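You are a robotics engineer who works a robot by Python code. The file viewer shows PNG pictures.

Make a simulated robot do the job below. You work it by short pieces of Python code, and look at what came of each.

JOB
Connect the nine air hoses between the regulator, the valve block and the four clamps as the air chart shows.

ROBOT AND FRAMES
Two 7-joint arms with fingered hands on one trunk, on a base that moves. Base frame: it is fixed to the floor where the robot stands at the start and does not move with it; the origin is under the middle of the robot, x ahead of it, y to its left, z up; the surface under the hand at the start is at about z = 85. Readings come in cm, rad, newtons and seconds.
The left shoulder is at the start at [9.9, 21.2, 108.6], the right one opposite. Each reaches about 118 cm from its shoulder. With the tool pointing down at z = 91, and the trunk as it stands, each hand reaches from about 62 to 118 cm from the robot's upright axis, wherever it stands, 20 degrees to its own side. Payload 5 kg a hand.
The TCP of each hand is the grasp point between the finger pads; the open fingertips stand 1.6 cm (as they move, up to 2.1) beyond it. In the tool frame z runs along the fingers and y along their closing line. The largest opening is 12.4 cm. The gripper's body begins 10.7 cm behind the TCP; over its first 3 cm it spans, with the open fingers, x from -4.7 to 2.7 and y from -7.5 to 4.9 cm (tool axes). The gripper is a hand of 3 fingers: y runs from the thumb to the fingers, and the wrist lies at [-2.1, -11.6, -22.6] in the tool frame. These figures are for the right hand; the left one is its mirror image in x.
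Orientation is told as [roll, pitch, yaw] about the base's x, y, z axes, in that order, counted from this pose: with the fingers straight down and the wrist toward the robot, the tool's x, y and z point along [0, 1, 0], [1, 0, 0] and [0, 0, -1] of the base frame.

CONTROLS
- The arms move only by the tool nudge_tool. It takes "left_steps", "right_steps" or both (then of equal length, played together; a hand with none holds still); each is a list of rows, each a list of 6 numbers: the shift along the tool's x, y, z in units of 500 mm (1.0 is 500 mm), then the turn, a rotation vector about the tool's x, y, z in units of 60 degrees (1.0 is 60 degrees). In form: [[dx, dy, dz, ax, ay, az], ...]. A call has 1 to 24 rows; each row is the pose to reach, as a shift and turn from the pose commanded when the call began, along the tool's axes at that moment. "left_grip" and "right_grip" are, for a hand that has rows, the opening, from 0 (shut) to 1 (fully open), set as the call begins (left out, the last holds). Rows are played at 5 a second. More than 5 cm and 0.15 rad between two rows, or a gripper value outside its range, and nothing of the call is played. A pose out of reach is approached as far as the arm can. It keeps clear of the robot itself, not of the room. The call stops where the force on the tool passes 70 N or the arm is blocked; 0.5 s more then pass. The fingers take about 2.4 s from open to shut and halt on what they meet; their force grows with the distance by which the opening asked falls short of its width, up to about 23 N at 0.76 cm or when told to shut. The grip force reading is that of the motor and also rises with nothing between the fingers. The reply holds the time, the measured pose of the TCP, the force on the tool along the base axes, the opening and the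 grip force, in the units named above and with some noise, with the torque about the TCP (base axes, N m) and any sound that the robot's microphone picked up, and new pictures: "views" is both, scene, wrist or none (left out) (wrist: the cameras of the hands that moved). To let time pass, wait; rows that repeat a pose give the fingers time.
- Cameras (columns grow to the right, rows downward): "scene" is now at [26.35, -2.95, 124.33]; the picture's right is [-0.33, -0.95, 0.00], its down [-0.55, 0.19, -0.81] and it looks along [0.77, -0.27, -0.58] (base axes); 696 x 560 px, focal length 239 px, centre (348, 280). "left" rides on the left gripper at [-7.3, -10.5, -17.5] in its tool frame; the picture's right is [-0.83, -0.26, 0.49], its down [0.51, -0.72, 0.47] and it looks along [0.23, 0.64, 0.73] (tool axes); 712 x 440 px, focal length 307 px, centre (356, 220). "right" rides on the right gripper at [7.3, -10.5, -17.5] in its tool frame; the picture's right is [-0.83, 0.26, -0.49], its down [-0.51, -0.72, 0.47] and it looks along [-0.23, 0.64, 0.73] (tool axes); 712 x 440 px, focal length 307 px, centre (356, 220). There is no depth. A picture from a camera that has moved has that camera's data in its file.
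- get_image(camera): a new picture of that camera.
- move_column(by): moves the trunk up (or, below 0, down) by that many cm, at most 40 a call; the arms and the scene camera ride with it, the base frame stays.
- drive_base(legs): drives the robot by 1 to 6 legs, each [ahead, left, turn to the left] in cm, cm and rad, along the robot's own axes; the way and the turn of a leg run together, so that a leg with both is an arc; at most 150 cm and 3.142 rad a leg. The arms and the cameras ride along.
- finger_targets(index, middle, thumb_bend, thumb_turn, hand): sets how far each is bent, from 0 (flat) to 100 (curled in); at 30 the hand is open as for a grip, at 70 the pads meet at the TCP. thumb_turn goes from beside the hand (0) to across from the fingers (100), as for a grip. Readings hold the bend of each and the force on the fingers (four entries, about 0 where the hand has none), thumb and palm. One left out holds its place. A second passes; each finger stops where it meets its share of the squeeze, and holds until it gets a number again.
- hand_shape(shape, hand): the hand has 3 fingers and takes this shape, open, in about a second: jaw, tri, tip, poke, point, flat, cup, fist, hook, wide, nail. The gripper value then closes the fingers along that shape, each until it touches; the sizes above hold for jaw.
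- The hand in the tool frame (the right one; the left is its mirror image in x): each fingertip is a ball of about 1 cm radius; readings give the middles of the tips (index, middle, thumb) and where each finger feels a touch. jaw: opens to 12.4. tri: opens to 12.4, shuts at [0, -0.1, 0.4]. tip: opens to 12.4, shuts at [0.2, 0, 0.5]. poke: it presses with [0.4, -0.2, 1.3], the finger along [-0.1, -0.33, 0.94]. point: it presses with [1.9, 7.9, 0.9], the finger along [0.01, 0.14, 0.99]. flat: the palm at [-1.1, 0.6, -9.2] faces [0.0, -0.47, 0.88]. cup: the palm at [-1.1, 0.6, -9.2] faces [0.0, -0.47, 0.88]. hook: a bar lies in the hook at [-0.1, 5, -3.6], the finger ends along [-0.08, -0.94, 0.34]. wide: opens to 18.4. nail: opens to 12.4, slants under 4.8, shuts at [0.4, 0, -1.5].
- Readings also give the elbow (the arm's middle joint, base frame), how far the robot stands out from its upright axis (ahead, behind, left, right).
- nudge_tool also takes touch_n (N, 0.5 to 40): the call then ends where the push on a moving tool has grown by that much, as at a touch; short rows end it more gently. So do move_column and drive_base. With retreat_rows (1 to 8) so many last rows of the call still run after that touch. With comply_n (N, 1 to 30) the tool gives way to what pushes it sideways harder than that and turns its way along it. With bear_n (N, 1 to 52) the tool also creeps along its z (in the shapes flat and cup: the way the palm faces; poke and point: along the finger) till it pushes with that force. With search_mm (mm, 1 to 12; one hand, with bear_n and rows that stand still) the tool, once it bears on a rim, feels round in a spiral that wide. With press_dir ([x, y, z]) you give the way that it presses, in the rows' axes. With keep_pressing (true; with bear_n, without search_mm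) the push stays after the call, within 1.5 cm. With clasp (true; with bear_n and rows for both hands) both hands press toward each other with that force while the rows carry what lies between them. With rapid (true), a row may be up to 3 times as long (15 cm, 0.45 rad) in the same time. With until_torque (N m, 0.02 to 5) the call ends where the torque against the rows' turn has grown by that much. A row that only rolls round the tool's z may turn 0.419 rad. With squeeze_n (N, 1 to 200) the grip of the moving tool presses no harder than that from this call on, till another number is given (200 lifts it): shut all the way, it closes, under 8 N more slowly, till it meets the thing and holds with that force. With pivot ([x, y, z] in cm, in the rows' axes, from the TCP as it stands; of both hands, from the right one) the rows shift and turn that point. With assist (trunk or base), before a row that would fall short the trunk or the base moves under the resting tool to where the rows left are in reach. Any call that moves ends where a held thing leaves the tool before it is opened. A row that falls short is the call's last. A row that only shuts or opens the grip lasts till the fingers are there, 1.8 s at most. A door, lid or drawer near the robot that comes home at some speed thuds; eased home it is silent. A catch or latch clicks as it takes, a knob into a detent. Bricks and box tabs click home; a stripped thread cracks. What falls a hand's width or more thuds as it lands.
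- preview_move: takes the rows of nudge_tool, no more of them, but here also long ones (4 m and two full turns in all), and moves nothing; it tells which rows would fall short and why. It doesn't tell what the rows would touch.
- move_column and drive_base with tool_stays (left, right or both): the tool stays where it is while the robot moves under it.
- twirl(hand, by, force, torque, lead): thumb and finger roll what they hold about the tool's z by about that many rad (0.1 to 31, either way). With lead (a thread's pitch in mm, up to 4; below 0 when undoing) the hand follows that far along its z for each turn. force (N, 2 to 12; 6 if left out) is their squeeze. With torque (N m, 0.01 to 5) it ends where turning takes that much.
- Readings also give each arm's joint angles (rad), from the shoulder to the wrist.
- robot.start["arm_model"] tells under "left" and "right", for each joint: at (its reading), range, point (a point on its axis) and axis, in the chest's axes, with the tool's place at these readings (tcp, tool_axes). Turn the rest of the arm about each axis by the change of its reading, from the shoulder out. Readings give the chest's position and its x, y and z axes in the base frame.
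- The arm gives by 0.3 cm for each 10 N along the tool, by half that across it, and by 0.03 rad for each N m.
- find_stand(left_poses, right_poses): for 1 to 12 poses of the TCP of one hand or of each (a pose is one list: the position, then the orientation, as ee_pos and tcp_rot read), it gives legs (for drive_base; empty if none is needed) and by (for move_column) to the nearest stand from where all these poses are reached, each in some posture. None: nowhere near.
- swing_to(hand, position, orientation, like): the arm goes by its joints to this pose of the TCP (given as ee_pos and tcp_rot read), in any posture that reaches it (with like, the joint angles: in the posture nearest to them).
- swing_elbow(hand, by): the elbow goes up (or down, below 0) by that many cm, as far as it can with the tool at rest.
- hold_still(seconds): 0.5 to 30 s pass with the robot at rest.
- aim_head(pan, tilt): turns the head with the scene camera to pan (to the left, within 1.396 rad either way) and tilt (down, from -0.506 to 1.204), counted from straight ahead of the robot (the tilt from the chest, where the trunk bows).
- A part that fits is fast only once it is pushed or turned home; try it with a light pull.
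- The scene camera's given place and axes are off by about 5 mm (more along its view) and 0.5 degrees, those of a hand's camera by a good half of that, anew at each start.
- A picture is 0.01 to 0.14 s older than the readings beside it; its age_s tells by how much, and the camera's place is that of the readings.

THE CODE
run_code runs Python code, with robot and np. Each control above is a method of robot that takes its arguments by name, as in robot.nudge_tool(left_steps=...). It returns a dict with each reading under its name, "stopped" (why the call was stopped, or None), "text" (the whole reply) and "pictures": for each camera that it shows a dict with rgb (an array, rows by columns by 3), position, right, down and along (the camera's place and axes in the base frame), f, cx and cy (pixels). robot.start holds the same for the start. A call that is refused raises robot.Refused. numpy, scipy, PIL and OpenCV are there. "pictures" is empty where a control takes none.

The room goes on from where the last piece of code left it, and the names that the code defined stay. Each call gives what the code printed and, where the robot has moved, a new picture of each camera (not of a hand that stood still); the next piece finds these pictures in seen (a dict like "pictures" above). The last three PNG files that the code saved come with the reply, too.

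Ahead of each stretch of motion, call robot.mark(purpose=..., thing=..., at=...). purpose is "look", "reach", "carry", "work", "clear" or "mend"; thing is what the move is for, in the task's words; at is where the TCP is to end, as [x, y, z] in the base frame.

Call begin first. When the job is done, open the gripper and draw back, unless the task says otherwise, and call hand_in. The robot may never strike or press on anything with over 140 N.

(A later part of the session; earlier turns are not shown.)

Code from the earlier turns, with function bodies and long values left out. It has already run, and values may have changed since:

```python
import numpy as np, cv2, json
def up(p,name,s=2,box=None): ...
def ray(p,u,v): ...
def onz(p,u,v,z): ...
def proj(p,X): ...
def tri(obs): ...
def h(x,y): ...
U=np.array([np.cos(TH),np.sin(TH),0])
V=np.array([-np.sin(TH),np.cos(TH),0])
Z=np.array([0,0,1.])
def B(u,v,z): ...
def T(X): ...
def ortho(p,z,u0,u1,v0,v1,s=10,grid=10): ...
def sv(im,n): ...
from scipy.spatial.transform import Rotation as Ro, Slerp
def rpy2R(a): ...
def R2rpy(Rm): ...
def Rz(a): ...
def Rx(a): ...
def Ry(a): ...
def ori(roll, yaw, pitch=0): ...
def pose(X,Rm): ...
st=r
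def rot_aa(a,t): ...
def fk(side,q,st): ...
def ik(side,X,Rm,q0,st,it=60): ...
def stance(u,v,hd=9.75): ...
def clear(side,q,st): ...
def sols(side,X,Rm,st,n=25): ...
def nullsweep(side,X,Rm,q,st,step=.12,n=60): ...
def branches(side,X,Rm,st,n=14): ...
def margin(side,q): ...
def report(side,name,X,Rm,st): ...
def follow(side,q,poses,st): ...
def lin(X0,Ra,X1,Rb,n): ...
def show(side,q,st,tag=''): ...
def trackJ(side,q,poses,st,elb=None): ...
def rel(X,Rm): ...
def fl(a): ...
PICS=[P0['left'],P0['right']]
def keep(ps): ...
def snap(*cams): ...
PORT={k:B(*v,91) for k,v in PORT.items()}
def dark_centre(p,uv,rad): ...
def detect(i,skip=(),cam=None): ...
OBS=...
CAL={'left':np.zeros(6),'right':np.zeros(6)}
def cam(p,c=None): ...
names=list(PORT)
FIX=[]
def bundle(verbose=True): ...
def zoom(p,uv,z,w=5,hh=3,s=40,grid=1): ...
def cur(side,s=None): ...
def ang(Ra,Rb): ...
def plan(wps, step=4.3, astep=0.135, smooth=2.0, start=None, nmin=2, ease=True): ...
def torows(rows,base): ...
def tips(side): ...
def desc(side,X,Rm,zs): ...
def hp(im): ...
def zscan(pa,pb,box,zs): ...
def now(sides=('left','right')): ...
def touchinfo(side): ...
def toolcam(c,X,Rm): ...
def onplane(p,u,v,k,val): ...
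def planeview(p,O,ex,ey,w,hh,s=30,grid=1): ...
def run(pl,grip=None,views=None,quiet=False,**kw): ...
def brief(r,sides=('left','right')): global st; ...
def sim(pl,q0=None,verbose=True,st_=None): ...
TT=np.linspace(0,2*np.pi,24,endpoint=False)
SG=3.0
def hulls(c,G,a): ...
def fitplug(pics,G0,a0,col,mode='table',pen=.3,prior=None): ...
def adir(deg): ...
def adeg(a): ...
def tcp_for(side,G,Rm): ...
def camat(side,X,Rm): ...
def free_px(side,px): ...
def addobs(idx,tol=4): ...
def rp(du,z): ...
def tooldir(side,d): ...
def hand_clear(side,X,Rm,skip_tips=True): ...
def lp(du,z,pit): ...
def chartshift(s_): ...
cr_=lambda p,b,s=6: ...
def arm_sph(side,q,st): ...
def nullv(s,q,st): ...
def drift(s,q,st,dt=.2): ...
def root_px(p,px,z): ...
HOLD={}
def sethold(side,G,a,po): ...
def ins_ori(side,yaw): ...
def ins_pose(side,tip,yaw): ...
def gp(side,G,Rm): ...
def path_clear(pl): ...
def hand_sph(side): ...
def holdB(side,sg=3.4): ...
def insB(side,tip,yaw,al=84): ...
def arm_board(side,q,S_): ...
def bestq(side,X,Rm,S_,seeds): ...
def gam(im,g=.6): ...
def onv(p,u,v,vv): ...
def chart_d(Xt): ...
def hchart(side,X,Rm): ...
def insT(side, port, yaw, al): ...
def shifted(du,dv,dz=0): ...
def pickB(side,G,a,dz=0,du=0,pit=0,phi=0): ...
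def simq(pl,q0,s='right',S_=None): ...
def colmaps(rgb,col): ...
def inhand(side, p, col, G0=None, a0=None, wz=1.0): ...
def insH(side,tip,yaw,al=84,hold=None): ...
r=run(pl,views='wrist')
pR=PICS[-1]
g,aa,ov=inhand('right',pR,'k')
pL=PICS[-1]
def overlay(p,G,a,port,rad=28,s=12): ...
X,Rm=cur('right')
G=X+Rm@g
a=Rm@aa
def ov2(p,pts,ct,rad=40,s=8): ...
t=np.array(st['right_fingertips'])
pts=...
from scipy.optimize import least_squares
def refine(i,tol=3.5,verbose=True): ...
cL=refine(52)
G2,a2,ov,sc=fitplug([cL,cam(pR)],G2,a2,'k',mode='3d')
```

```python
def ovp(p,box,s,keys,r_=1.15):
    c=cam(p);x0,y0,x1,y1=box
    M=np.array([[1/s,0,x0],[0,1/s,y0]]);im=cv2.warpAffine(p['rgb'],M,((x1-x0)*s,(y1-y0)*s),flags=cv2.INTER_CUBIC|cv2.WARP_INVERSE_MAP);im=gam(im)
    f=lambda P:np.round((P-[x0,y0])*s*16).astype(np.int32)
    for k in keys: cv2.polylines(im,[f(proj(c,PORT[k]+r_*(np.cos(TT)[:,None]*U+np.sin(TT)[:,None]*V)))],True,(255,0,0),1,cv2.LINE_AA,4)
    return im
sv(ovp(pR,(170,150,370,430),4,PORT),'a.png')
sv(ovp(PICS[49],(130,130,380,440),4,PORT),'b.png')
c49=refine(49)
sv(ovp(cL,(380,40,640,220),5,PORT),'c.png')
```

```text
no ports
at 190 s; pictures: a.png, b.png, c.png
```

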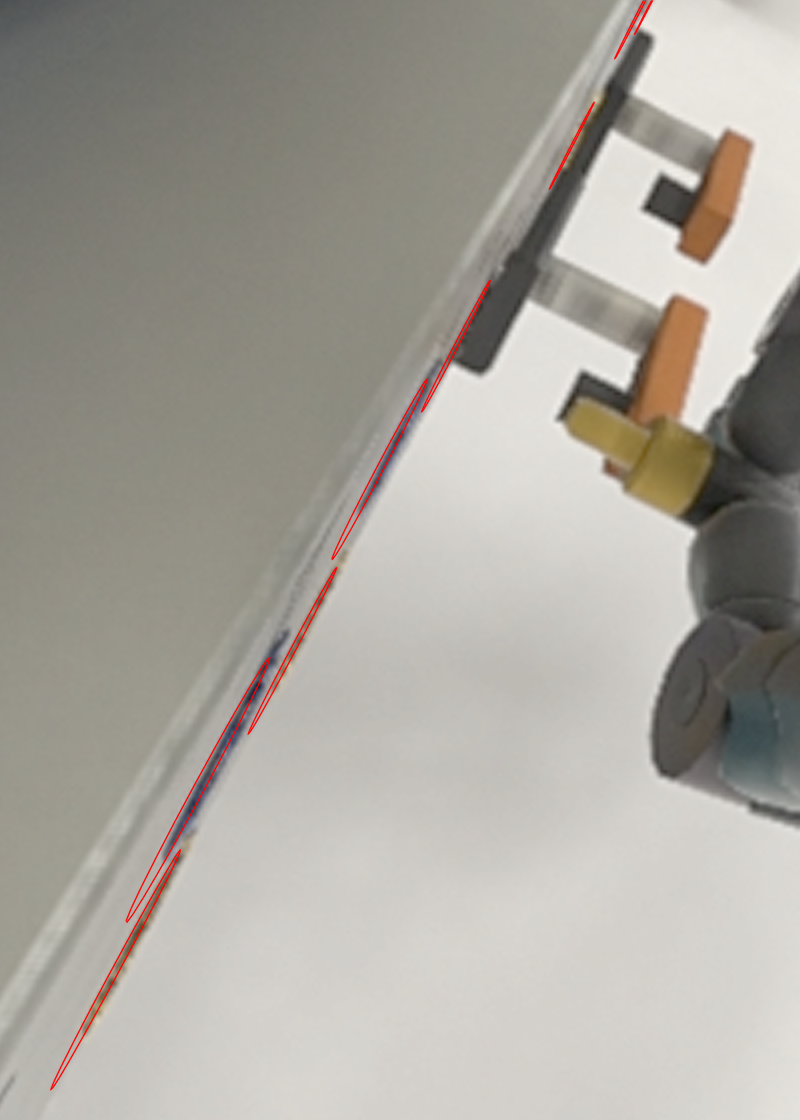

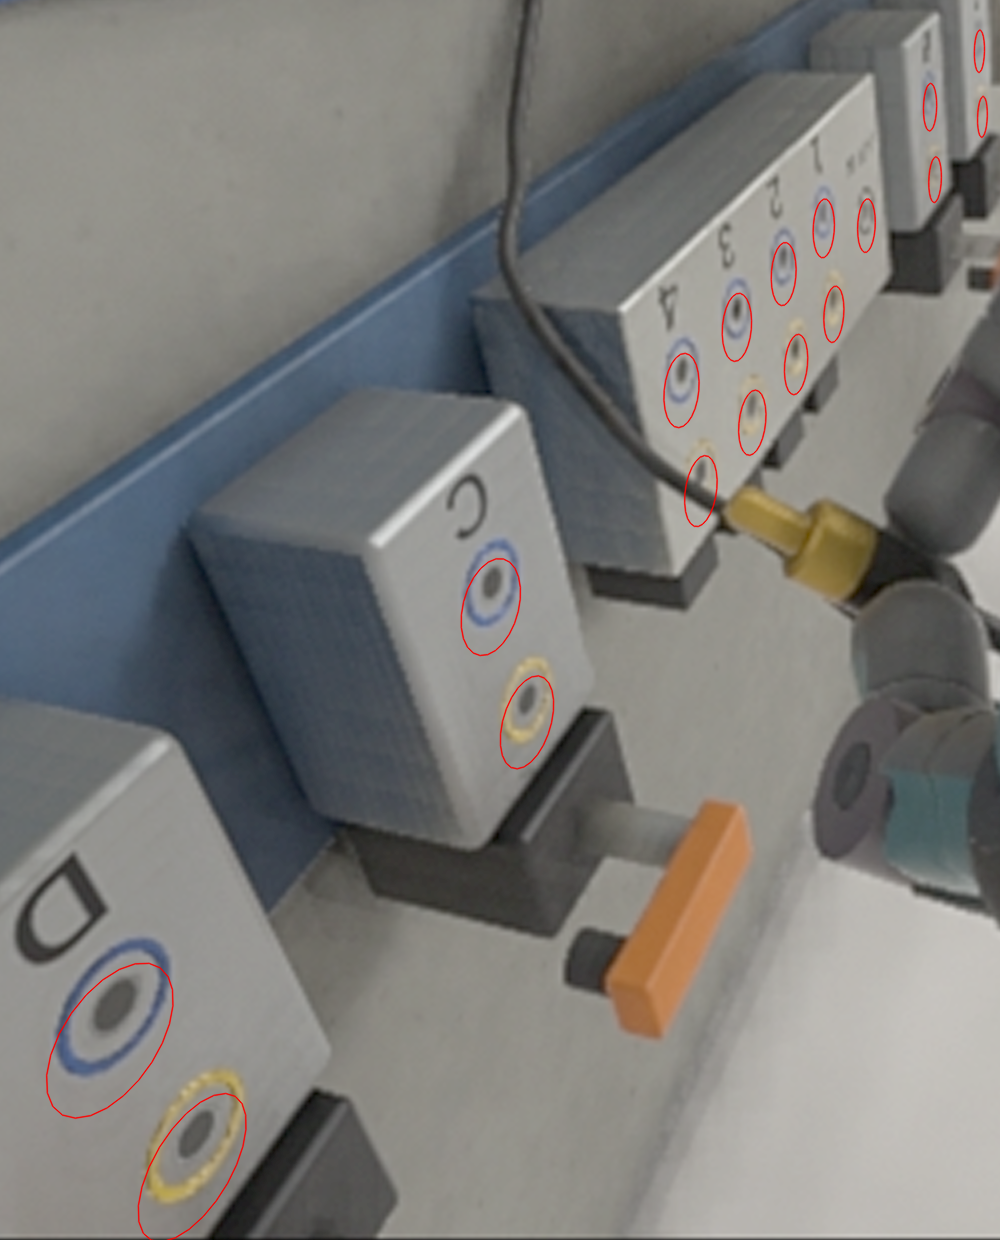

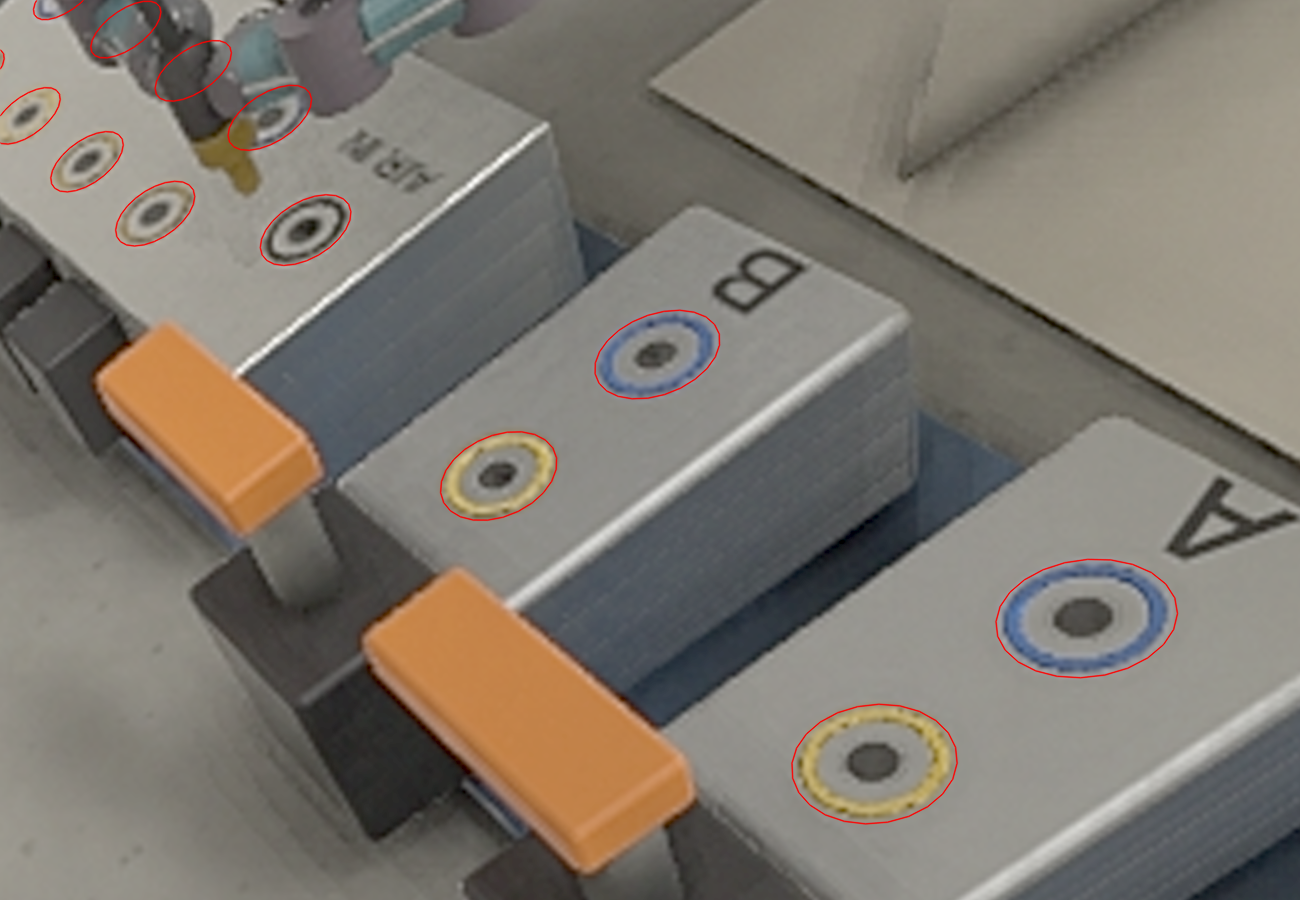

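```python
print(sorted(set(o[0] for o in OBS)),len(OBS))
def detect2(i,off=(0,0,0),tol=5):
    p=PICS[i];pc=cam(p);out=[]
    for n,X_ in PORT.items():
        X_=X_+B(*off);d=(X_-pc['position'])@pc['along']
        el=(pc['position']-X_)[2]/np.linalg.norm(pc['position']-X_)
        if d<5 or el<.28: continue
        c=dark_centre(p,proj(pc,X_),.42*p['f']/d*(.75 if el<.6 else 1))
        if c is not None and np.linalg.norm(c-proj(pc,X_))<tol: out.append((i,n,c))
    print(i,p['side'],[(n,np.round(u-proj(pc,PORT[n]),1).tolist()) for _,n,u in out]);return out
NEW={}
for i in(43,44,45,50,52): NEW[i]=detect2(i)
for i in(46,47,48): NEW[i]=detect2(i,(-.7,0,0))
NEW[49]=detect2(49,(-.45,.3,0))
```

```text
[0, 1, 2, 3, 4, 5, 21, 22, 23, 26, 30, 33] 90
43 left [('y1', [1.4, -0.9]), ('y2', [1.4, -1.0]), ('y3', [1.5, -0.9]), ('y4', [1.6, -0.9]), ('b1', [1.4, -1.0]), ('b2', [1.5, -1.1]), ('b3', [1.5, -1.1]), ('b4', [1.6, -1.0]), ('yC', [1.7, -0.9]), ('bC', [1.7, -1.1]), ('bA', [0.9, -0.7]), ('bB', [1.1, -1.0]), ('OUT', [1.3, -0.9])]
44 right [('yD', [3.6, 3.5])]
45 left [('y1', [1.3, -1.0]), ('y2', [1.3, -0.9]), ('y3', [1.2, -0.8]), ('y4', [1.3, -0.9]), ('b1', [1.2, -0.8]), ('b2', [1.3, -0.7]), ('b3', [1.2, -0.7]), ('b4', [1.1, -0.7]), ('yC', [1.1, -0.6]), ('bC', [1.0, -0.6]), ('yD', [1.6, -1.1]), ('yA', [1.3, -1.9]), ('bA', [0.9, -1.6]), ('yB', [1.3, -1.4]), ('bB', [1.2, -1.0]), ('IN', [1.2, -0.9])]
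50 left [('y1', [1.3, -0.9]), ('y2', [1.2, -0.9]), ('y3', [1.2, -0.9]), ('y4', [1.3, -0.9]), ('b1', [1.3, -0.8]), ('b2', [1.3, -0.8]), ('b3', [1.3, -0.7]), ('b4', [1.2, -0.7]), ('yC', [1.1, -0.7]), ('yD', [1.2, -0.8]), ('yA', [1.3, -1.8]), ('bA', [0.8, -1.6]), ('yB', [1.3, -1.3]), ('bB', [1.2, -1.1]), ('IN', [1.2, -1.0])]
52 left [('y1', [1.4, -0.9]), ('y2', [1.4, -0.8]), ('y3', [1.3, -0.9]), ('y4', [1.3, -0.8]), ('yC', [1.2, -0.8]), ('yD', [1.2, -0.8]), ('yA', [1.4, -1.7]), ('bA', [1.0, -1.5]), ('yB', [1.4, -1.2]), ('bB', [1.2, -1.0]), ('IN', [1.3, -0.9])]
46 right []
47 right []
48 right []
49 right [('y1', [-0.2, -3.9]), ('y2', [-0.2, -4.0]), ('y3', [-0.1, -4.5]), ('b1', [-0.7, -3.1]), ('b2', [-0.1, -4.4]), ('b3', [-0.2, -4.5]), ('b4', [-0.0, -5.0]), ('yC', [-0.2, -5.5]), ('bC', [0.0, -6.0]), ('yD', [0.3, -7.8]), ('bD', [0.5, -8.2]), ('bB', [-0.7, -3.4])]
at 190 s; pictures: none, as the robot has not moved
```

```python
CAL0={k:v.copy() for k,v in CAL.items()};PORT0={k:v.copy() for k,v in PORT.items()};OBS0=list(OBS)
print(FIX)
for i in range(0,53):
    if i<len(PICS):
        o=[x for x in detect(i,cam=cam)]
        if o:
            c=cam(PICS[i]);d=np.array([x[2]-proj(c,PORT[x[1]]) for x in o]);print(i,PICS[i]['side'],len(o),np.median(d,0),T(c['position']).round(),T(c['along']),T(c['down']),PICS[i].get('age_s'))
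```

```text
[]
0 left 15 [-0.24  0.12] [ 72. -12. 136.] [ 0.67  0.12 -0.73] [-0.63  0.62 -0.47] 0.03
1 right 10 [ 1.58 -0.11] [ 49. -46. 134.] [ 0.59 -0.34 -0.73] [-0.8  -0.38 -0.47] 0.048
2 left 7 [-1.24  0.29] [ 62.  26. 138.] [ 0.67  0.12 -0.73] [-0.63  0.62 -0.47] 0.048
3 right 13 [-0.38  0.25] [ 56. -21. 140.] [ 0.59 -0.34 -0.73] [-0.8  -0.38 -0.47] 0.033
4 left 5 [0.75 0.13] [ 86.  31. 138.] [ 0.64  0.23 -0.73] [-0.72  0.5  -0.47] 0.028
5 right 13 [-0.64  0.26] [ 87. -17. 140.] [ 0.64 -0.23 -0.73] [-0.72 -0.51 -0.47] 0.036
21 left 9 [ 1.25 -0.43] [ 94. -22. 125.] [ 0.64  0.24 -0.73] [-0.72  0.5  -0.47] 0.037
22 right 1 [1.93 0.29] [ 94. -55. 126.] [ 0.64 -0.23 -0.73] [-0.72 -0.51 -0.47] 0.056
23 left 4 [-0.46  0.21] [ 73. -26. 105.] [ 0.64  0.24 -0.73] [-0.73  0.5  -0.47] 0.033
25 left 11 [-0.75 -0.21] [ 65. -40. 107.] [ 0.51  0.45 -0.73] [-0.86  0.2  -0.47] 0.042
26 right 4 [-1.07 -0.39] [ 81. -53. 122.] [ 0.64 -0.23 -0.73] [-0.72 -0.51 -0.48] 0.027
27 left 2 [0.61 0.59] [ 69. -36. 102.] [ 0.62  0.27 -0.74] [-0.75  0.46 -0.47] 0.047
30 left 3 [-0.11  0.59] [105.  -8. 115.] [ 0.41  0.26 -0.87] [-0.85  0.46 -0.26] 0.025
31 right 1 [-0.77  1.99] [101. -43. 111.] [ 0.66 -0.2  -0.73] [-0.69 -0.54 -0.47] 0.043
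33 left 9 [ 0.11 -0.43] [ 70. -31. 109.] [ 0.64  0.61 -0.47] [-0.73  0.68 -0.1 ] 0.043
38 left 9 [ 0.06 -0.28] [ 70. -31. 109.] [ 0.64  0.61 -0.47] [-0.73  0.68 -0.1 ] 0.029
41 left 13 [-0.05  1.33] [ 83. -25. 116.] [ 0.66  0.46 -0.59] [-0.69  0.69 -0.24] 0.031
42 right 2 [ 1.23 -1.63] [ 84. -44. 115.] [ 0.64 -0.5  -0.59] [-0.74 -0.62 -0.27] 0.038
43 left 13 [ 1.48 -1.  ] [ 83. -24. 116.] [ 0.66  0.46 -0.6 ] [-0.69  0.68 -0.24] 0.033
44 right 2 [3.93 3.63] [ 84. -44. 115.] [ 0.63 -0.5  -0.59] [-0.74 -0.62 -0.26] 0.052
45 left 16 [ 1.24 -0.87] [109.  30. 117.] [ 0.19 -0.66 -0.73] [ 0.59  0.67 -0.46] 0.026
49 right 12 [-0.12 -4.51] [ 78. -49. 109.] [ 0.47  0.83 -0.29] [ 0.88 -0.47  0.08] 0.042
50 left 15 [ 1.23 -0.85] [109.  31. 117.] [ 0.19 -0.66 -0.73] [ 0.59  0.67 -0.45] 0.024
51 right 2 [-4.67  8.83] [ 85. -18.  92.] [0.52 0.84 0.16] [ 0.72 -0.52  0.45] 0.055
52 left 11 [ 1.32 -0.92] [109.  31. 117.] [ 0.19 -0.66 -0.73] [ 0.59  0.67 -0.45] 0.037
at 190 s; pictures: none, as the robot has not moved
```

```python
for i in(42,44):
    c=cam(PICS[i]);print(i,[(n,proj(c,PORT[n]),dark_centre(PICS[i],np.array(u),3.)) for n,u in(('yD',(145,118.5)),('bD',(108,149.5)))])
NEW[44]=[(44,n,dark_centre(PICS[44],np.array(u),4.)) for n,u in(('yD',(145,118.5)),('bD',(108,149.5)))];print(NEW[44])
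OBS[:]=OBS0+sum([NEW[i] for i in(43,44,45,49)],[])
bundle()
for i in sorted({o[0] for o in OBS}):
    c=cam(PICS[i]);d=np.array([x[2]-proj(c,PORT[x[1]]) for x in OBS if x[0]==i]);print(i,PICS[i]['side'],len(d),np.median(d,0),d.std(0))
```

```text
42 [('yD', array([143.99, 118.25]), None), ('bD', array([106.71, 148.33]), None)]
44 [('yD', array([141.33, 114.99]), None), ('bD', array([103.55, 144.99]), None)]
[(44, 'yD', array([144.86, 118.44])), (44, 'bD', None)]
Traceback (most recent call last):
  File "code102", line 5, in <module>
    bundle()
    ~~~~~~^^
  File "code18", line 13, in bundle
    byp={i:([names.index(o[1]) for o in OBS if o[0]==i],np.array([o[2] for o in OBS if o[0]==i])) for i in idx}
                                                        ~~~~~~~~^^^^^^^^^^^^^^^^^^^^^^^^^^^^^^^^
ValueError: setting an array element with a sequence. The requested array has an inhomogeneous shape after 1 dimensions. The detected shape was (2,) + inhomogeneous part.
at 190 s; pictures: none, as the robot has not moved
```

```python
OBS[:]=OBS0
def dR(a,b):
    Ma=np.stack([a['right'],a['down'],a['along']],1);Mb=np.stack([b['right'],b['down'],b['along']],1);return np.degrees(Ro.from_matrix(Ma.T@Mb).as_rotvec())
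for i,j in((42,44),(41,43),(45,50),(50,52)):
    a_,b_=PICS[i],PICS[j];ga=cv2.cvtColor(a_['rgb'],cv2.COLOR_RGB2GRAY).astype(np.float32);gb=cv2.cvtColor(b_['rgb'],cv2.COLOR_RGB2GRAY).astype(np.float32)
    sl=(slice(40,260),slice(20,240)) if a_['side']=='right' else (slice(100,320),slice(450,670))
    print(i,j,'px shift',np.round(cv2.phaseCorrelate(ga[sl],gb[sl])[0],2),'dpos',T(b_['position']-a_['position']),'drot',dR(a_,b_))
snap('right','right','left');
for i,j in((51,53),(53,54),(52,55)):
    a_,b_=PICS[i],PICS[j];print(i,j,T(b_['position']-a_['position']),dR(a_,b_))
print(len(PICS))
```

```text
42 44 px shift [0.28 2.28] dpos [-0.01 -0.16 -0.04] drot [-0.14  0.11 -0.08]
41 43 px shift [ 4.41 -5.3 ] dpos [ 0.17  0.4  -0.26] drot [-0.18  0.16 -0.19]
45 50 px shift [0.35 0.23] dpos [0.01 0.01 0.02] drot [-0.07  0.03 -0.02]
50 52 px shift [0.55 0.66] dpos [-0.01  0.    0.  ] drot [-0. -0. -0.]
pic 53 left
pic 54 right
51 53 [23.59 48.23 25.69] [100.26 -95.33 -60.3 ]
53 54 [-23.6  -48.21 -25.72] [-100.16   95.37   60.31]
Traceback (most recent call last):
  File "code103", line 10, in <module>
    a_,b_=PICS[i],PICS[j];print(i,j,T(b_['position']-a_['position']),dR(a_,b_))
                  ~~~~^^^
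IndexError: list index out of range
at 190 s; pictures: none, as the robot has not moved
```

```python
for i,j in((51,54),(52,53)):
    a_,b_=PICS[i],PICS[j];ga=cv2.cvtColor(a_['rgb'],cv2.COLOR_RGB2GRAY).astype(np.float32);gb=cv2.cvtColor(b_['rgb'],cv2.COLOR_RGB2GRAY).astype(np.float32)
    sl=(slice(130,230),slice(280,380)) if a_['side']=='right' else (slice(100,320),slice(450,670))
    w=cv2.createHanningWindow(ga[sl].shape[::-1],cv2.CV_32F)
    print(i,j,'px shift',np.round(cv2.phaseCorrelate(ga[sl].copy(),gb[sl].copy(),w)[0],2),'dpos',T(b_['position']-a_['position']),'drot',dR(a_,b_))
sv(np.hstack([ovp(PICS[k],(170,150,370,430),3,PORT,1.05) for k in(51,54)]),'a.png')
sv(np.hstack([ovp(PICS[k],(60,30,280,200),3,PORT,1.05) for k in(42,44)]),'b.png')
sv(np.hstack([ovp(PICS[k],(380,60,680,330),2,PORT,1.05) for k in(41,43)]),'c.png')
```

```text
51 54 px shift [0.19 0.38] dpos [-0.01  0.02 -0.03] drot [ 0.05 -0.05  0.05]
52 53 px shift [0.5 0.5] dpos [0. 0. 0.] drot [ 0. -0. -0.]
at 190 s; pictures: a.png, b.png, c.png
```

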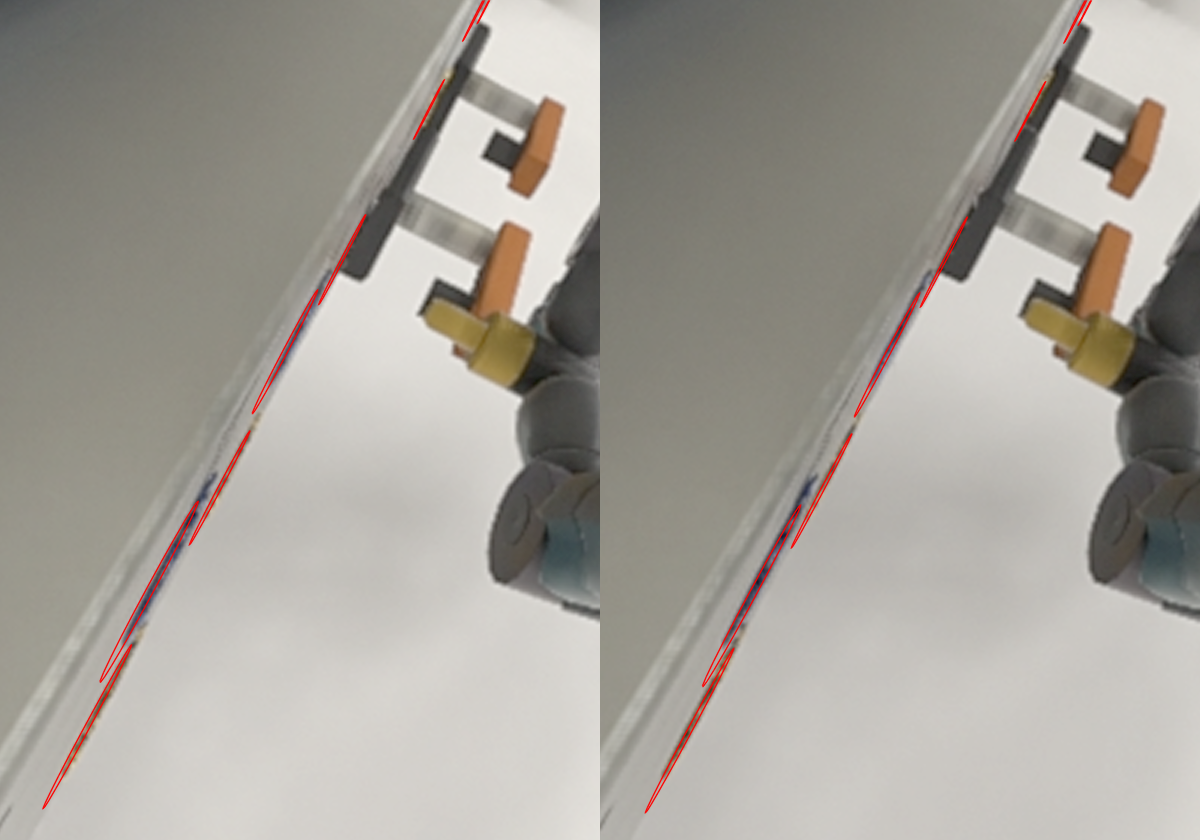

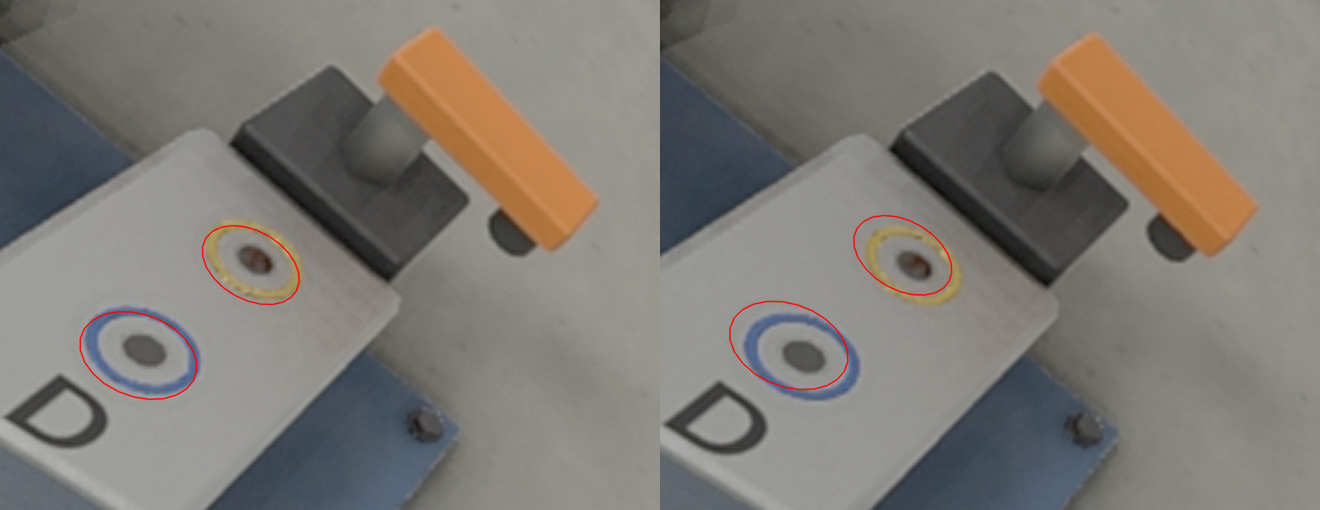

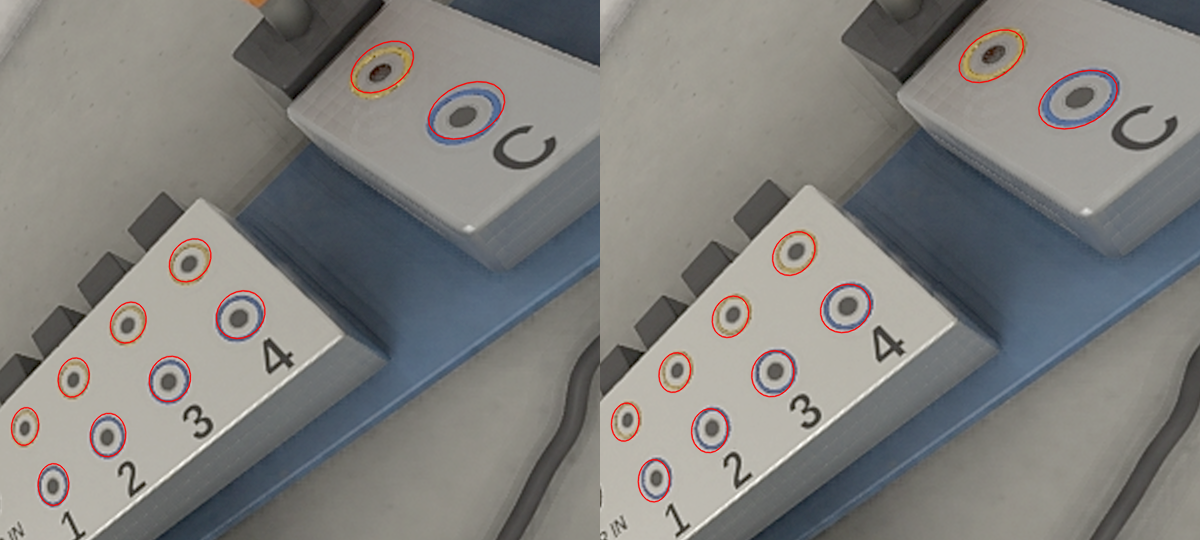

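```python
NEW[44]=[(44,'yD',np.array([144.86,118.44])),(44,'bD',np.array([60+(803-660)/3,30+356/3]))]
NEW[51]=[(51,'b1',np.array([270,259.3])),(51,'b2',np.array([226.5,336.2])),(51,'y2',np.array([204.6,383.8]))]
OBS[:]=OBS0+sum([NEW[i] for i in(43,44,49,50,51)],[])
REST={43:1,44:1,50:1,51:2,49:3}
def bundle(verbose=True,loose=6):
    idx=sorted({o[0] for o in OBS});n=len(names)
    byp={i:([names.index(o[1]) for o in OBS if o[0]==i],np.array([o[2] for o in OBS if o[0]==i])) for i in idx}
    ww=np.array([REST.get(i,loose) for i in idx])[:,None]
    def res(x):
        cl={'left':x[:6],'right':x[6:12]};P=x[12:12+3*n].reshape(n,3);z0=x[12+3*n];e=x[13+3*n:].reshape(-1,6);rr=[]
        for k,i in enumerate(idx):
            p=PICS[i];rr.append(((proj(cam(p,cl[p['side']]+e[k]),P[byp[i][0]])-byp[i][1])/(1.5 if i==51 else .2)).ravel())
        sg=np.r_[[.25]*3,[.005]*3]
        rr+=[x[:6]/sg,x[6:12]/sg,(P[:,2]-z0)/np.array([1 if m=='OUT' else .01 for m in names]),(e/ww/np.r_[[.01]*3,[.0003]*3]).ravel()]
        for m,X,s in FIX: rr.append((P[names.index(m)]-X)/s)
        return np.concatenate(rr)
    x0=np.r_[CAL['left'],CAL['right'],np.array([PORT[m] for m in names]).ravel(),91,np.zeros(6*len(idx))]
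    s=least_squares(res,x0,loss='soft_l1',f_scale=2,x_scale='jac');x=s.x
    CAL['left']=x[:6];CAL['right']=x[6:12]
    for k,m in enumerate(names): PORT[m]=x[12+3*k:15+3*k]
    sd=np.sqrt(np.diag(np.linalg.inv(s.jac.T@s.jac)))
    if verbose:
        print('cost',s.cost,len(OBS))
        for k,sl in(('left',slice(0,6)),('right',slice(6,12))): print(k,CAL[k][:3],np.degrees(CAL[k][3:]),'sd',sd[sl][:3],np.degrees(sd[sl][3:]))
        for k,m in enumerate(names): print(m,T(PORT[m]),T(PORT[m]-PORT0[m]),sd[12+3*k:15+3*k])
        for i in idx:
            c=cam(PICS[i]);d=np.array([x[2]-proj(c,PORT[x[1]]) for x in OBS if x[0]==i]);print(i,PICS[i]['side'],len(d),np.median(d,0),d.std(0))
bundle()
```

```text
cost 66.80978178041096 135
left [0.04 0.22 0.14] [-0.05 -0.03 -0.23] sd [0.05 0.04 0.06] [0.04 0.05 0.04]
right [ 0.06  0.08 -0.45] [-0.09  0.14  0.15] sd [0.07 0.05 0.05] [0.08 0.06 0.06]
y1 [99.85 -7.06 91.09] [-0.19 -0.   -0.05] [0.02 0.02 0.06]
y2 [ 99.91 -11.27  91.09] [-0.19 -0.03 -0.05] [0.02 0.02 0.06]
y3 [ 99.96 -15.49  91.09] [-0.21 -0.05 -0.04] [0.02 0.02 0.06]
y4 [100.01 -19.7   91.09] [-0.21 -0.06 -0.05] [0.02 0.03 0.06]
b1 [96.05 -7.11 91.08] [-0.19 -0.   -0.05] [0.02 0.03 0.06]
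b2 [ 96.09 -11.33  91.09] [-0.21 -0.02 -0.05] [0.02 0.03 0.06]
b3 [ 96.14 -15.54  91.09] [-0.22 -0.04 -0.05] [0.02 0.03 0.06]
b4 [ 96.2  -19.75  91.09] [-0.23 -0.05 -0.04] [0.02 0.03 0.06]
yC [100.14 -30.03  91.09] [-0.22 -0.12 -0.05] [0.02 0.03 0.06]
bC [ 96.32 -30.07  91.09] [-0.24 -0.1  -0.04] [0.02 0.03 0.06]
yD [100.28 -41.09  91.09] [-0.25 -0.17 -0.04] [0.03 0.03 0.06]
bD [ 96.45 -41.13  91.09] [-0.27 -0.16 -0.05] [0.03 0.03 0.06]
yA [99.57 18.14 91.09] [-0.13  0.13 -0.05] [0.03 0.03 0.06]
bA [95.75 18.08 91.09] [-0.14  0.12 -0.05] [0.03 0.03 0.06]
yB [99.68  8.1  91.09] [-0.14  0.07 -0.05] [0.03 0.03 0.06]
bB [95.86  8.04 91.08] [-0.16  0.08 -0.05] [0.03 0.03 0.06]
OUT [97.51 28.15 91.09] [-0.12  0.16 -0.12] [0.04 0.04 0.08]
IN [97.89 -2.36 91.09] [-0.18  0.01 -0.05] [0.02 0.03 0.06]
0 left 14 [-1.05  0.5 ] [0.08 0.16]
1 right 10 [ 0.94 -0.66] [0.37 0.11]
2 left 6 [-1.3   0.05] [0.13 0.09]
3 right 13 [-0.76  0.2 ] [0.07 0.11]
4 left 5 [2.32 0.47] [0.4  0.12]
5 right 13 [-1.75  1.18] [0.44 0.18]
21 left 9 [-0.02  0.86] [0.1  0.14]
22 right 1 [-2.35 -0.67] [0. 0.]
23 left 4 [-2.96  0.03] [0.17 0.06]
26 right 3 [-3.27 -1.74] [0.46 0.26]
30 left 3 [-0.17  3.28] [0.26 0.06]
33 left 9 [-1.16 -0.22] [0.19 0.05]
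43 left 13 [ 0.1 -0.2] [0.07 0.1 ]
44 right 2 [0.32 0.29] [0.06 0.06]
49 right 12 [-0.   -1.65] [0.17 0.4 ]
50 left 15 [0.13 0.06] [0.05 0.1 ]
51 right 3 [0.23 1.67] [0.76 1.29]
at 190 s; pictures: none, as the robot has not moved
```

```python
def bundle2(use=(),loose=2,excl=(),verbose=True):
    O=[o for o in OBS if o[0] not in excl];idx=sorted({o[0] for o in O});n=len(names)
    byp={i:([names.index(o[1]) for o in O if o[0]==i],np.array([o[2] for o in O if o[0]==i])) for i in idx}
    ww=np.array([1 if i in(43,44,50) else loose for i in idx])[:,None]
    I=names.index;SPC=[('y1','y2',4.2),('y2','y3',4.2),('y3','y4',4.2),('b1','b4',12.6),('yC','yD',11),('yA','yB',10),('bC','bD',11),('bA','bB',10)]
    def pr(x,k,i,e=True):
        cl={'left':x[:6],'right':x[6:12]};P=x[12:12+3*n].reshape(n,3);ex=x[13+3*n:25+3*n];E=x[25+3*n:].reshape(-1,6);p=PICS[i];s=0 if p['side']=='left' else 1
        c=cam(p,cl[p['side']]+(E[k] if e else 0));c['f']=c['f']*(1+ex[s]*.01)
        Q=P[byp[i][0]]+(ex[4:7] if i>=40 else 0)+(ex[7:10] if i<6 else 0)
        u=proj(c,Q)-[c['cx'],c['cy']];u=u*(1+ex[2+s]*.01*(u*u).sum(1,keepdims=True)/c['f']**2)
        return u+[c['cx'],c['cy']]-byp[i][1]
    sx=np.full(12,1e-4)
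    if 'f' in use: sx[:2]=1
    if 'k' in use: sx[2:4]=3
    if 'late' in use: sx[4:7]=.5
    if 'early' in use: sx[7:10]=.5
    def res(x):
        P=x[12:12+3*n].reshape(n,3);z0=x[12+3*n];e=x[25+3*n:].reshape(-1,6)
        rr=[(pr(x,k,i)/(1.5 if i==51 else .2)).ravel() for k,i in enumerate(idx)]
        sg=np.r_[[.25]*3,[.005]*3]
        rr+=[x[:6]/sg,x[6:12]/sg,(P[:,2]-z0)/np.array([1 if m=='OUT' else .01 for m in names]),(e/ww/np.r_[[.01]*3,[.0003]*3]).ravel(),x[13+3*n:25+3*n]/sx]
        rr.append(np.array([(np.linalg.norm(P[I(a)]-P[I(b)])-d)/.01 for a,b,d in SPC]))
        return np.concatenate(rr)
    x0=np.r_[CAL['left'],CAL['right'],np.array([PORT[m] for m in names]).ravel(),91,np.zeros(12+6*len(idx))]
    s=least_squares(res,x0,loss='soft_l1',f_scale=3,x_scale='jac',max_nfev=40);x=s.x
    print(use,'cost %.1f'%s.cost,'L',x[:3],np.degrees(x[3:6]),'R',x[6:9],np.degrees(x[9:12]),'IN',T(x[12+3*I('IN'):15+3*I('IN')]),'ex',x[13+3*n:23+3*n])
    print('   ',{i:np.round(np.median(pr(x,k,i,False),0),1).tolist() for k,i in enumerate(idx)})
    return x
for use in((),('f','k'),('late',),('late','early')): bundle2(use)
```

```text
() cost 199.7 L [0.13 0.18 0.23] [-0.08 -0.04 -0.25] R [-0.02  0.07 -0.36] [-0.04  0.22  0.05] IN [97.86 -2.38 91.07] ex [ 0.  0.  0. -0.  0. -0. -0. -0.  0.  0.]
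    {0: [0.8, -0.3], 1: [-1.2, 0.3], 2: [1.5, -0.1], 3: [0.6, -0.1], 4: [-1.6, -0.1], 5: [1.1, -0.6], 21: [-0.5, 0.0], 22: [0.4, 0.3], 23: [1.9, 0.1], 26: [2.3, 1.2], 30: [0.1, -1.7], 33: [0.7, 0.3], 43: [-0.5, 0.6], 44: [-1.5, -1.5], 49: [0.1, 1.8], 50: [-0.3, -0.4], 51: [-0.0, -0.6]}
('f', 'k') cost 192.5 L [0.14 0.2  0.19] [-0.07 -0.03 -0.25] R [-0.1   0.07 -0.34] [-0.05  0.28  0.04] IN [97.85 -2.39 91.05] ex [ 0.14  0.18  0.08 -0.23  0.   -0.   -0.   -0.    0.    0.  ]
    {0: [0.8, -0.2], 1: [-1.3, 0.2], 2: [1.7, -0.2], 3: [0.4, -0.2], 4: [-1.5, 0.0], 5: [1.0, -0.5], 21: [-0.5, 0.1], 22: [0.6, 0.4], 23: [1.9, 0.2], 26: [2.3, 1.2], 30: [-0.1, -1.9], 33: [0.8, 0.3], 43: [-0.4, 0.6], 44: [-1.4, -1.5], 49: [0.0, 1.7], 50: [-0.3, -0.4], 51: [0.7, -0.5]}
('late',) cost 142.5 L [0.08 0.19 0.25] [-0.11 -0.   -0.24] R [-0.04  0.09 -0.35] [0.02 0.15 0.12] IN [97.85 -2.28 91.15] ex [ 0.   -0.    0.   -0.    0.06 -0.14 -0.14 -0.    0.   -0.  ]
    {0: [0.3, -0.2], 1: [-1.4, 0.2], 2: [1.1, -0.3], 3: [0.5, -0.2], 4: [-2.2, -0.0], 5: [1.0, -0.7], 21: [-1.3, 0.4], 22: [-0.7, -0.1], 23: [0.6, -0.0], 26: [1.5, 0.6], 30: [-0.5, -0.7], 33: [-0.0, 0.8], 43: [0.4, 0.2], 44: [-0.7, -0.7], 49: [0.1, 2.2], 50: [-0.3, -0.3], 51: [-1.2, -0.1]}
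('late', 'early') cost 140.5 L [0.09 0.18 0.25] [-0.12 -0.01 -0.22] R [-0.05  0.09 -0.34] [0.01 0.13 0.13] IN [97.85 -2.29 91.16] ex [ 0.   -0.    0.   -0.    0.05 -0.13 -0.16 -0.02  0.04 -0.04]
    {0: [0.2, 0.0], 1: [-1.6, 0.2], 2: [1.0, -0.2], 3: [0.4, -0.2], 4: [-2.4, 0.2], 5: [0.8, -0.7], 21: [-1.2, 0.3], 22: [-0.5, -0.1], 23: [0.6, -0.2], 26: [1.7, 0.6], 30: [-0.3, -0.8], 33: [-0.1, 0.7], 43: [0.4, 0.2], 44: [-0.7, -0.7], 49: [0.2, 2.1], 50: [-0.3, -0.4], 51: [-1.1, -0.2]}
at 190 s; pictures: none, as the robot has not moved
```

```python
x=bundle2((),loose=4);n=len(names)
CAL['left']=x[:6].copy();CAL['right']=x[6:12].copy()
for k,m in enumerate(names): PORT[m]=x[12+3*k:15+3*k].copy()
print({m:T(PORT[m]).tolist() for m in ('IN','y1','b4','yD','OUT')})
brief(r,[]);pR=PICS[54];cL=refine(53,verbose=False)
g,aa,ov=inhand('right',pR,'k')
X,Rm=cur('right');G=X+Rm@g;a=Rm@aa;print('own: tip-port',T(G+a*SG-PORT['IN']),T(a))
sv(np.hstack([overlay(cL,G,a,PORT['IN']),overlay(pR,G,a,PORT['IN'])]),'a.png')
```

```text
() cost 107.9 L [0.1  0.21 0.23] [-0.07 -0.05 -0.25] R [-0.05  0.05 -0.37] [-0.02  0.18  0.11] IN [97.9  -2.37 91.05] ex [ 0.  0.  0. -0.  0. -0. -0. -0.  0.  0.]
    {0: [0.9, -0.4], 1: [-0.8, 0.9], 2: [1.5, -0.1], 3: [0.9, 0.2], 4: [-1.6, -0.3], 5: [1.8, -0.5], 21: [-0.3, -0.4], 22: [1.5, 0.8], 23: [2.3, -0.1], 26: [3.0, 1.8], 30: [0.1, -2.6], 33: [1.1, 0.1], 43: [-0.2, 0.3], 44: [-0.7, -0.8], 49: [0.4, 2.3], 50: [-0.2, -0.1], 51: [0.5, 0.1]}
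{'IN': [97.90057825963892, -2.3699200943080263, 91.05082052681614], 'y1': [99.86135321454631, -7.0596707765160325, 91.05362427895474], 'b4': [96.21963041521784, -19.729736416924087, 91.05467156196794], 'yD': [100.30534610044664, -41.0103593667261, 91.05475508307849], 'OUT': [97.50485968159087, 28.09552175678805, 91.06024492497929]}
inhand G [ 1.12 -0.28 -1.09] a [ 1.   -0.06 -0.01] tip [ 4.11 -0.47 -1.11] score 1.54
own: tip-port [ 0.41 -0.27  2.1 ] [-0.09 -0.09 -0.99]
at 190 s; pictures: a.png
```

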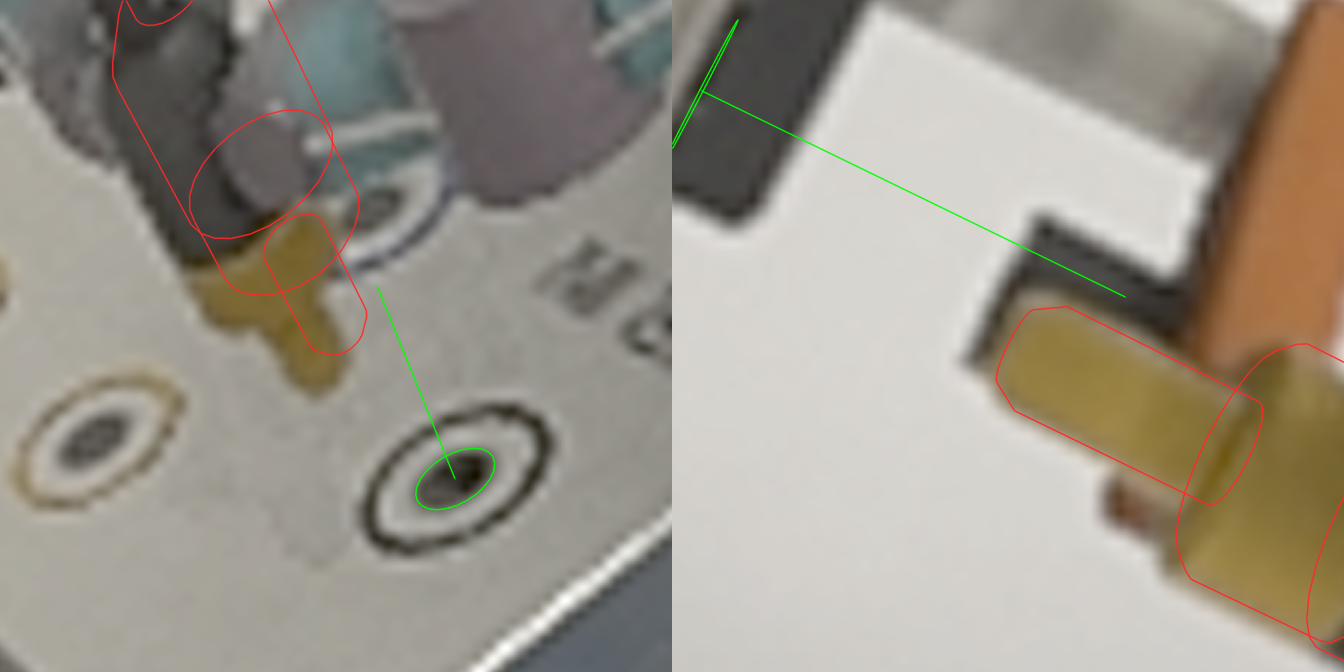

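```python
def org(p,G,a,rad=28):
    ct=proj(cam(p),G+a*SG);return np.array([int(ct[0])-rad,int(ct[1])-rad])
uL=org(cL,G,a)+np.array([311,372])/12;uR=org(pR,G,a)+np.array([330,340])/12
P,e=tri([(cL,*uL),(cam(pR),*uR)]);print('tip-port',T(P-PORT['IN']),e,'tool',Rm.T@(P-X))
uL=org(cL,G,a)+np.array([255,265])/12;uR=org(pR,G,a)+np.array([610,480])/12
P2,e=tri([(cL,*uL),(cam(pR),*uR)]);print('collar',T(P2-PORT['IN']),e,'tool',Rm.T@(P2-X))
print(r['right_touch'])
```

```text
tip-port [0.84 0.07 2.13] [[1.0, 0.2], [0.2, 1.8]] tool [ 4.03 -0.28 -0.6 ]
collar [1.15 0.51 3.91] [[0.2, 0.1], [0.1, 0.4]] tool [ 2.21  0.05 -0.37]
[[0.16, 0.49, -0.82], None, [-0.02, -0.91, -0.85]]
at 190 s; pictures: none, as the robot has not moved
```

```python
HOLD['right']=(np.array([1.03,-.22,-.7]),np.array([1.,-.02,.03]))
XI,RI=insH('right',PORT['IN']+Z*.5,108);print(T(XI-X))
r=run({'right':[(XI+Z*.8,RI),(XI,RI)]});
snap('left','right');cL=refine(len(PICS)-2,verbose=False);pR=PICS[-1]
X,Rm=cur('right');g,aa=HOLD['right'];G=X+Rm@g;a=Rm@aa;print('tip-port',T(G+a*SG-PORT['IN']),T(a))
sv(np.hstack([overlay(cL,G,a,PORT['IN']),overlay(pR,G,a,PORT['IN'])]),'a.png')
```

```text
[-0.85 -0.07 -1.63]
  > ['right_touch: [[0.2, 0.54, -0.82], -, [0.01, -0.89, -0.77]]']
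r t=191.8 tcp [98.73 -1.83 95.49] F [-0.9 -0.3 -0.2] gap 0.59 grip 9.1 q [ 0.88  0.72 -1.21  1.82  2.01  0.05 -2.63] clr [ 3.3 14.6 30.4]
pic 55 left
pic 56 right
tip-port [-0.07 -0.04  0.5 ] [-0.07 -0.04 -1.  ]
at 192 s; pictures: scene, right, a.png
```

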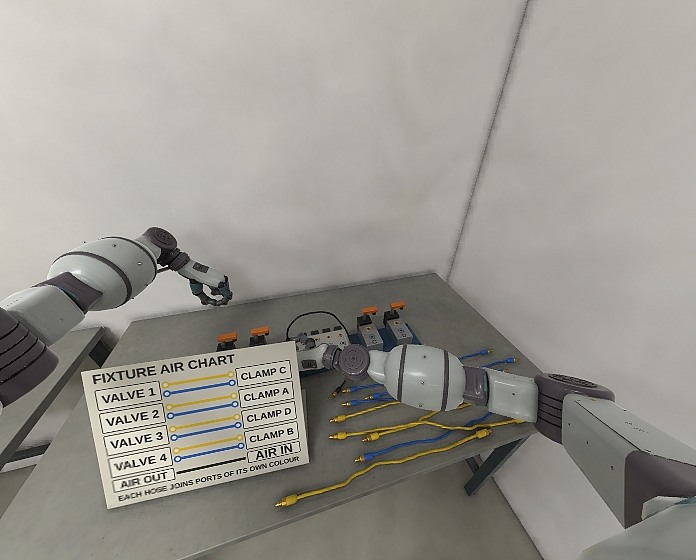

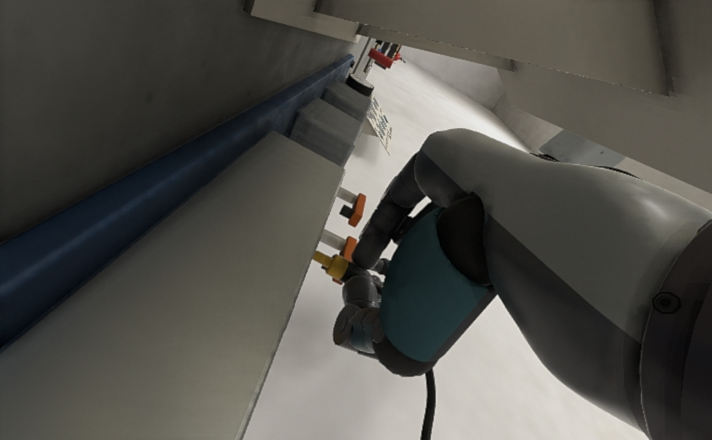

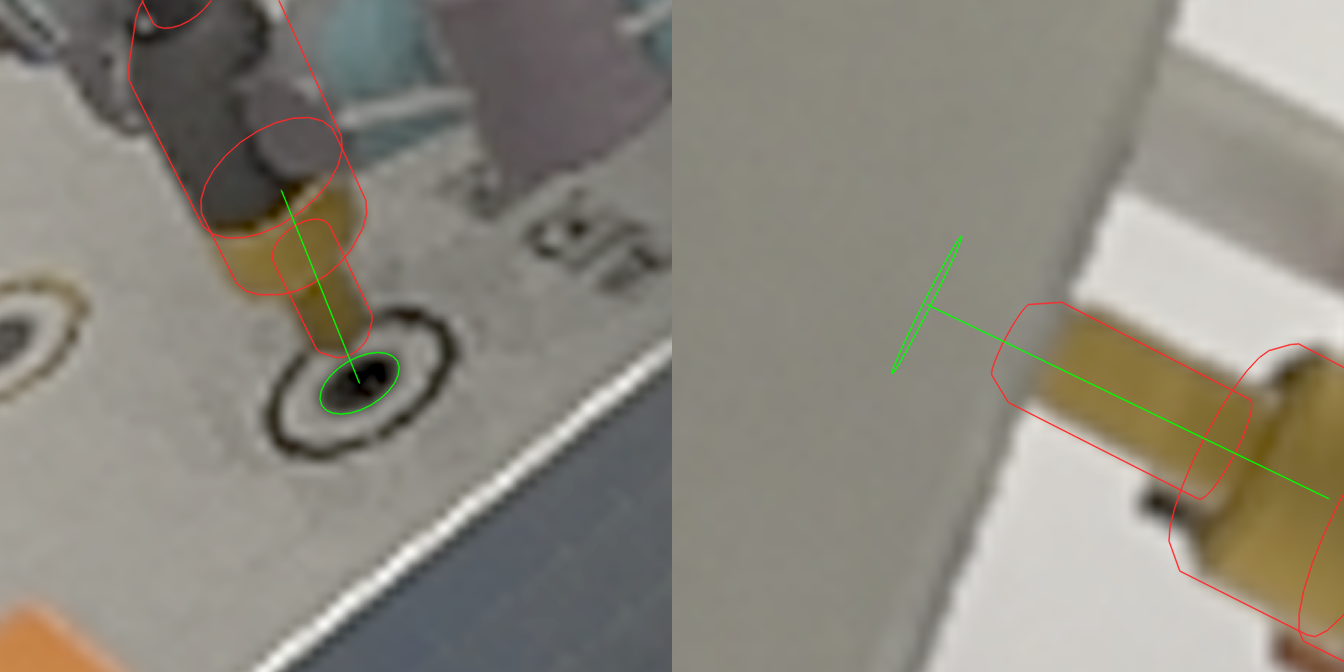

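```python
def tipz(side,port):
    X,Rm=cur(side);g,aa=HOLD[side];d=T(X+Rm@(g+aa*SG)-PORT[port]);print('  tip-port',d);return d
robot.mark(purpose='work',thing='push black plug into AIR IN',at=fl(XI-Z*1.9))
r=run({'right':[(XI-Z*d,RI) for d in(.4,.8,1.2,1.6,1.9)]},touch_n=6);tips('right');tipz('right','IN')
snap('left');cL=refine(len(PICS)-1,verbose=False);X,Rm=cur('right');G=X+Rm@g;a=Rm@aa
sv(overlay(cL,G,a,PORT['IN']),'a.png')
```

```text
STOPPED: stopped in row 5 (right hand): the force on the tool changed by as much as was asked; the commanded pose now lies on the row's line, as far along as the tool got
  > ['right_touch: [[0.34, 0.48, -0.92], -, [-0.01, -0.94, -0.78]]']
r t=193.5 tcp [98.76 -1.82 94.25] F [-0.3 -0.9 -3.5] gap 0.58 grip 9.5 q [ 0.81  0.69 -1.13  1.8   1.96  0.01 -2.63] clr [ 3.  14.6 31.4]
right tips [ 0.64  1.12 -1.45] [ 0.29 -1.7  -1.65] world [96.98 -1.22 93.76] [97.69 -3.95 94.14] ff [8.2, 0.0, 0.0, 0.0, 8.7, 0.0]
  tip-port [-0.02 -0.05 -0.75]
pic 57 left
at 194 s; pictures: scene, right, a.png
```

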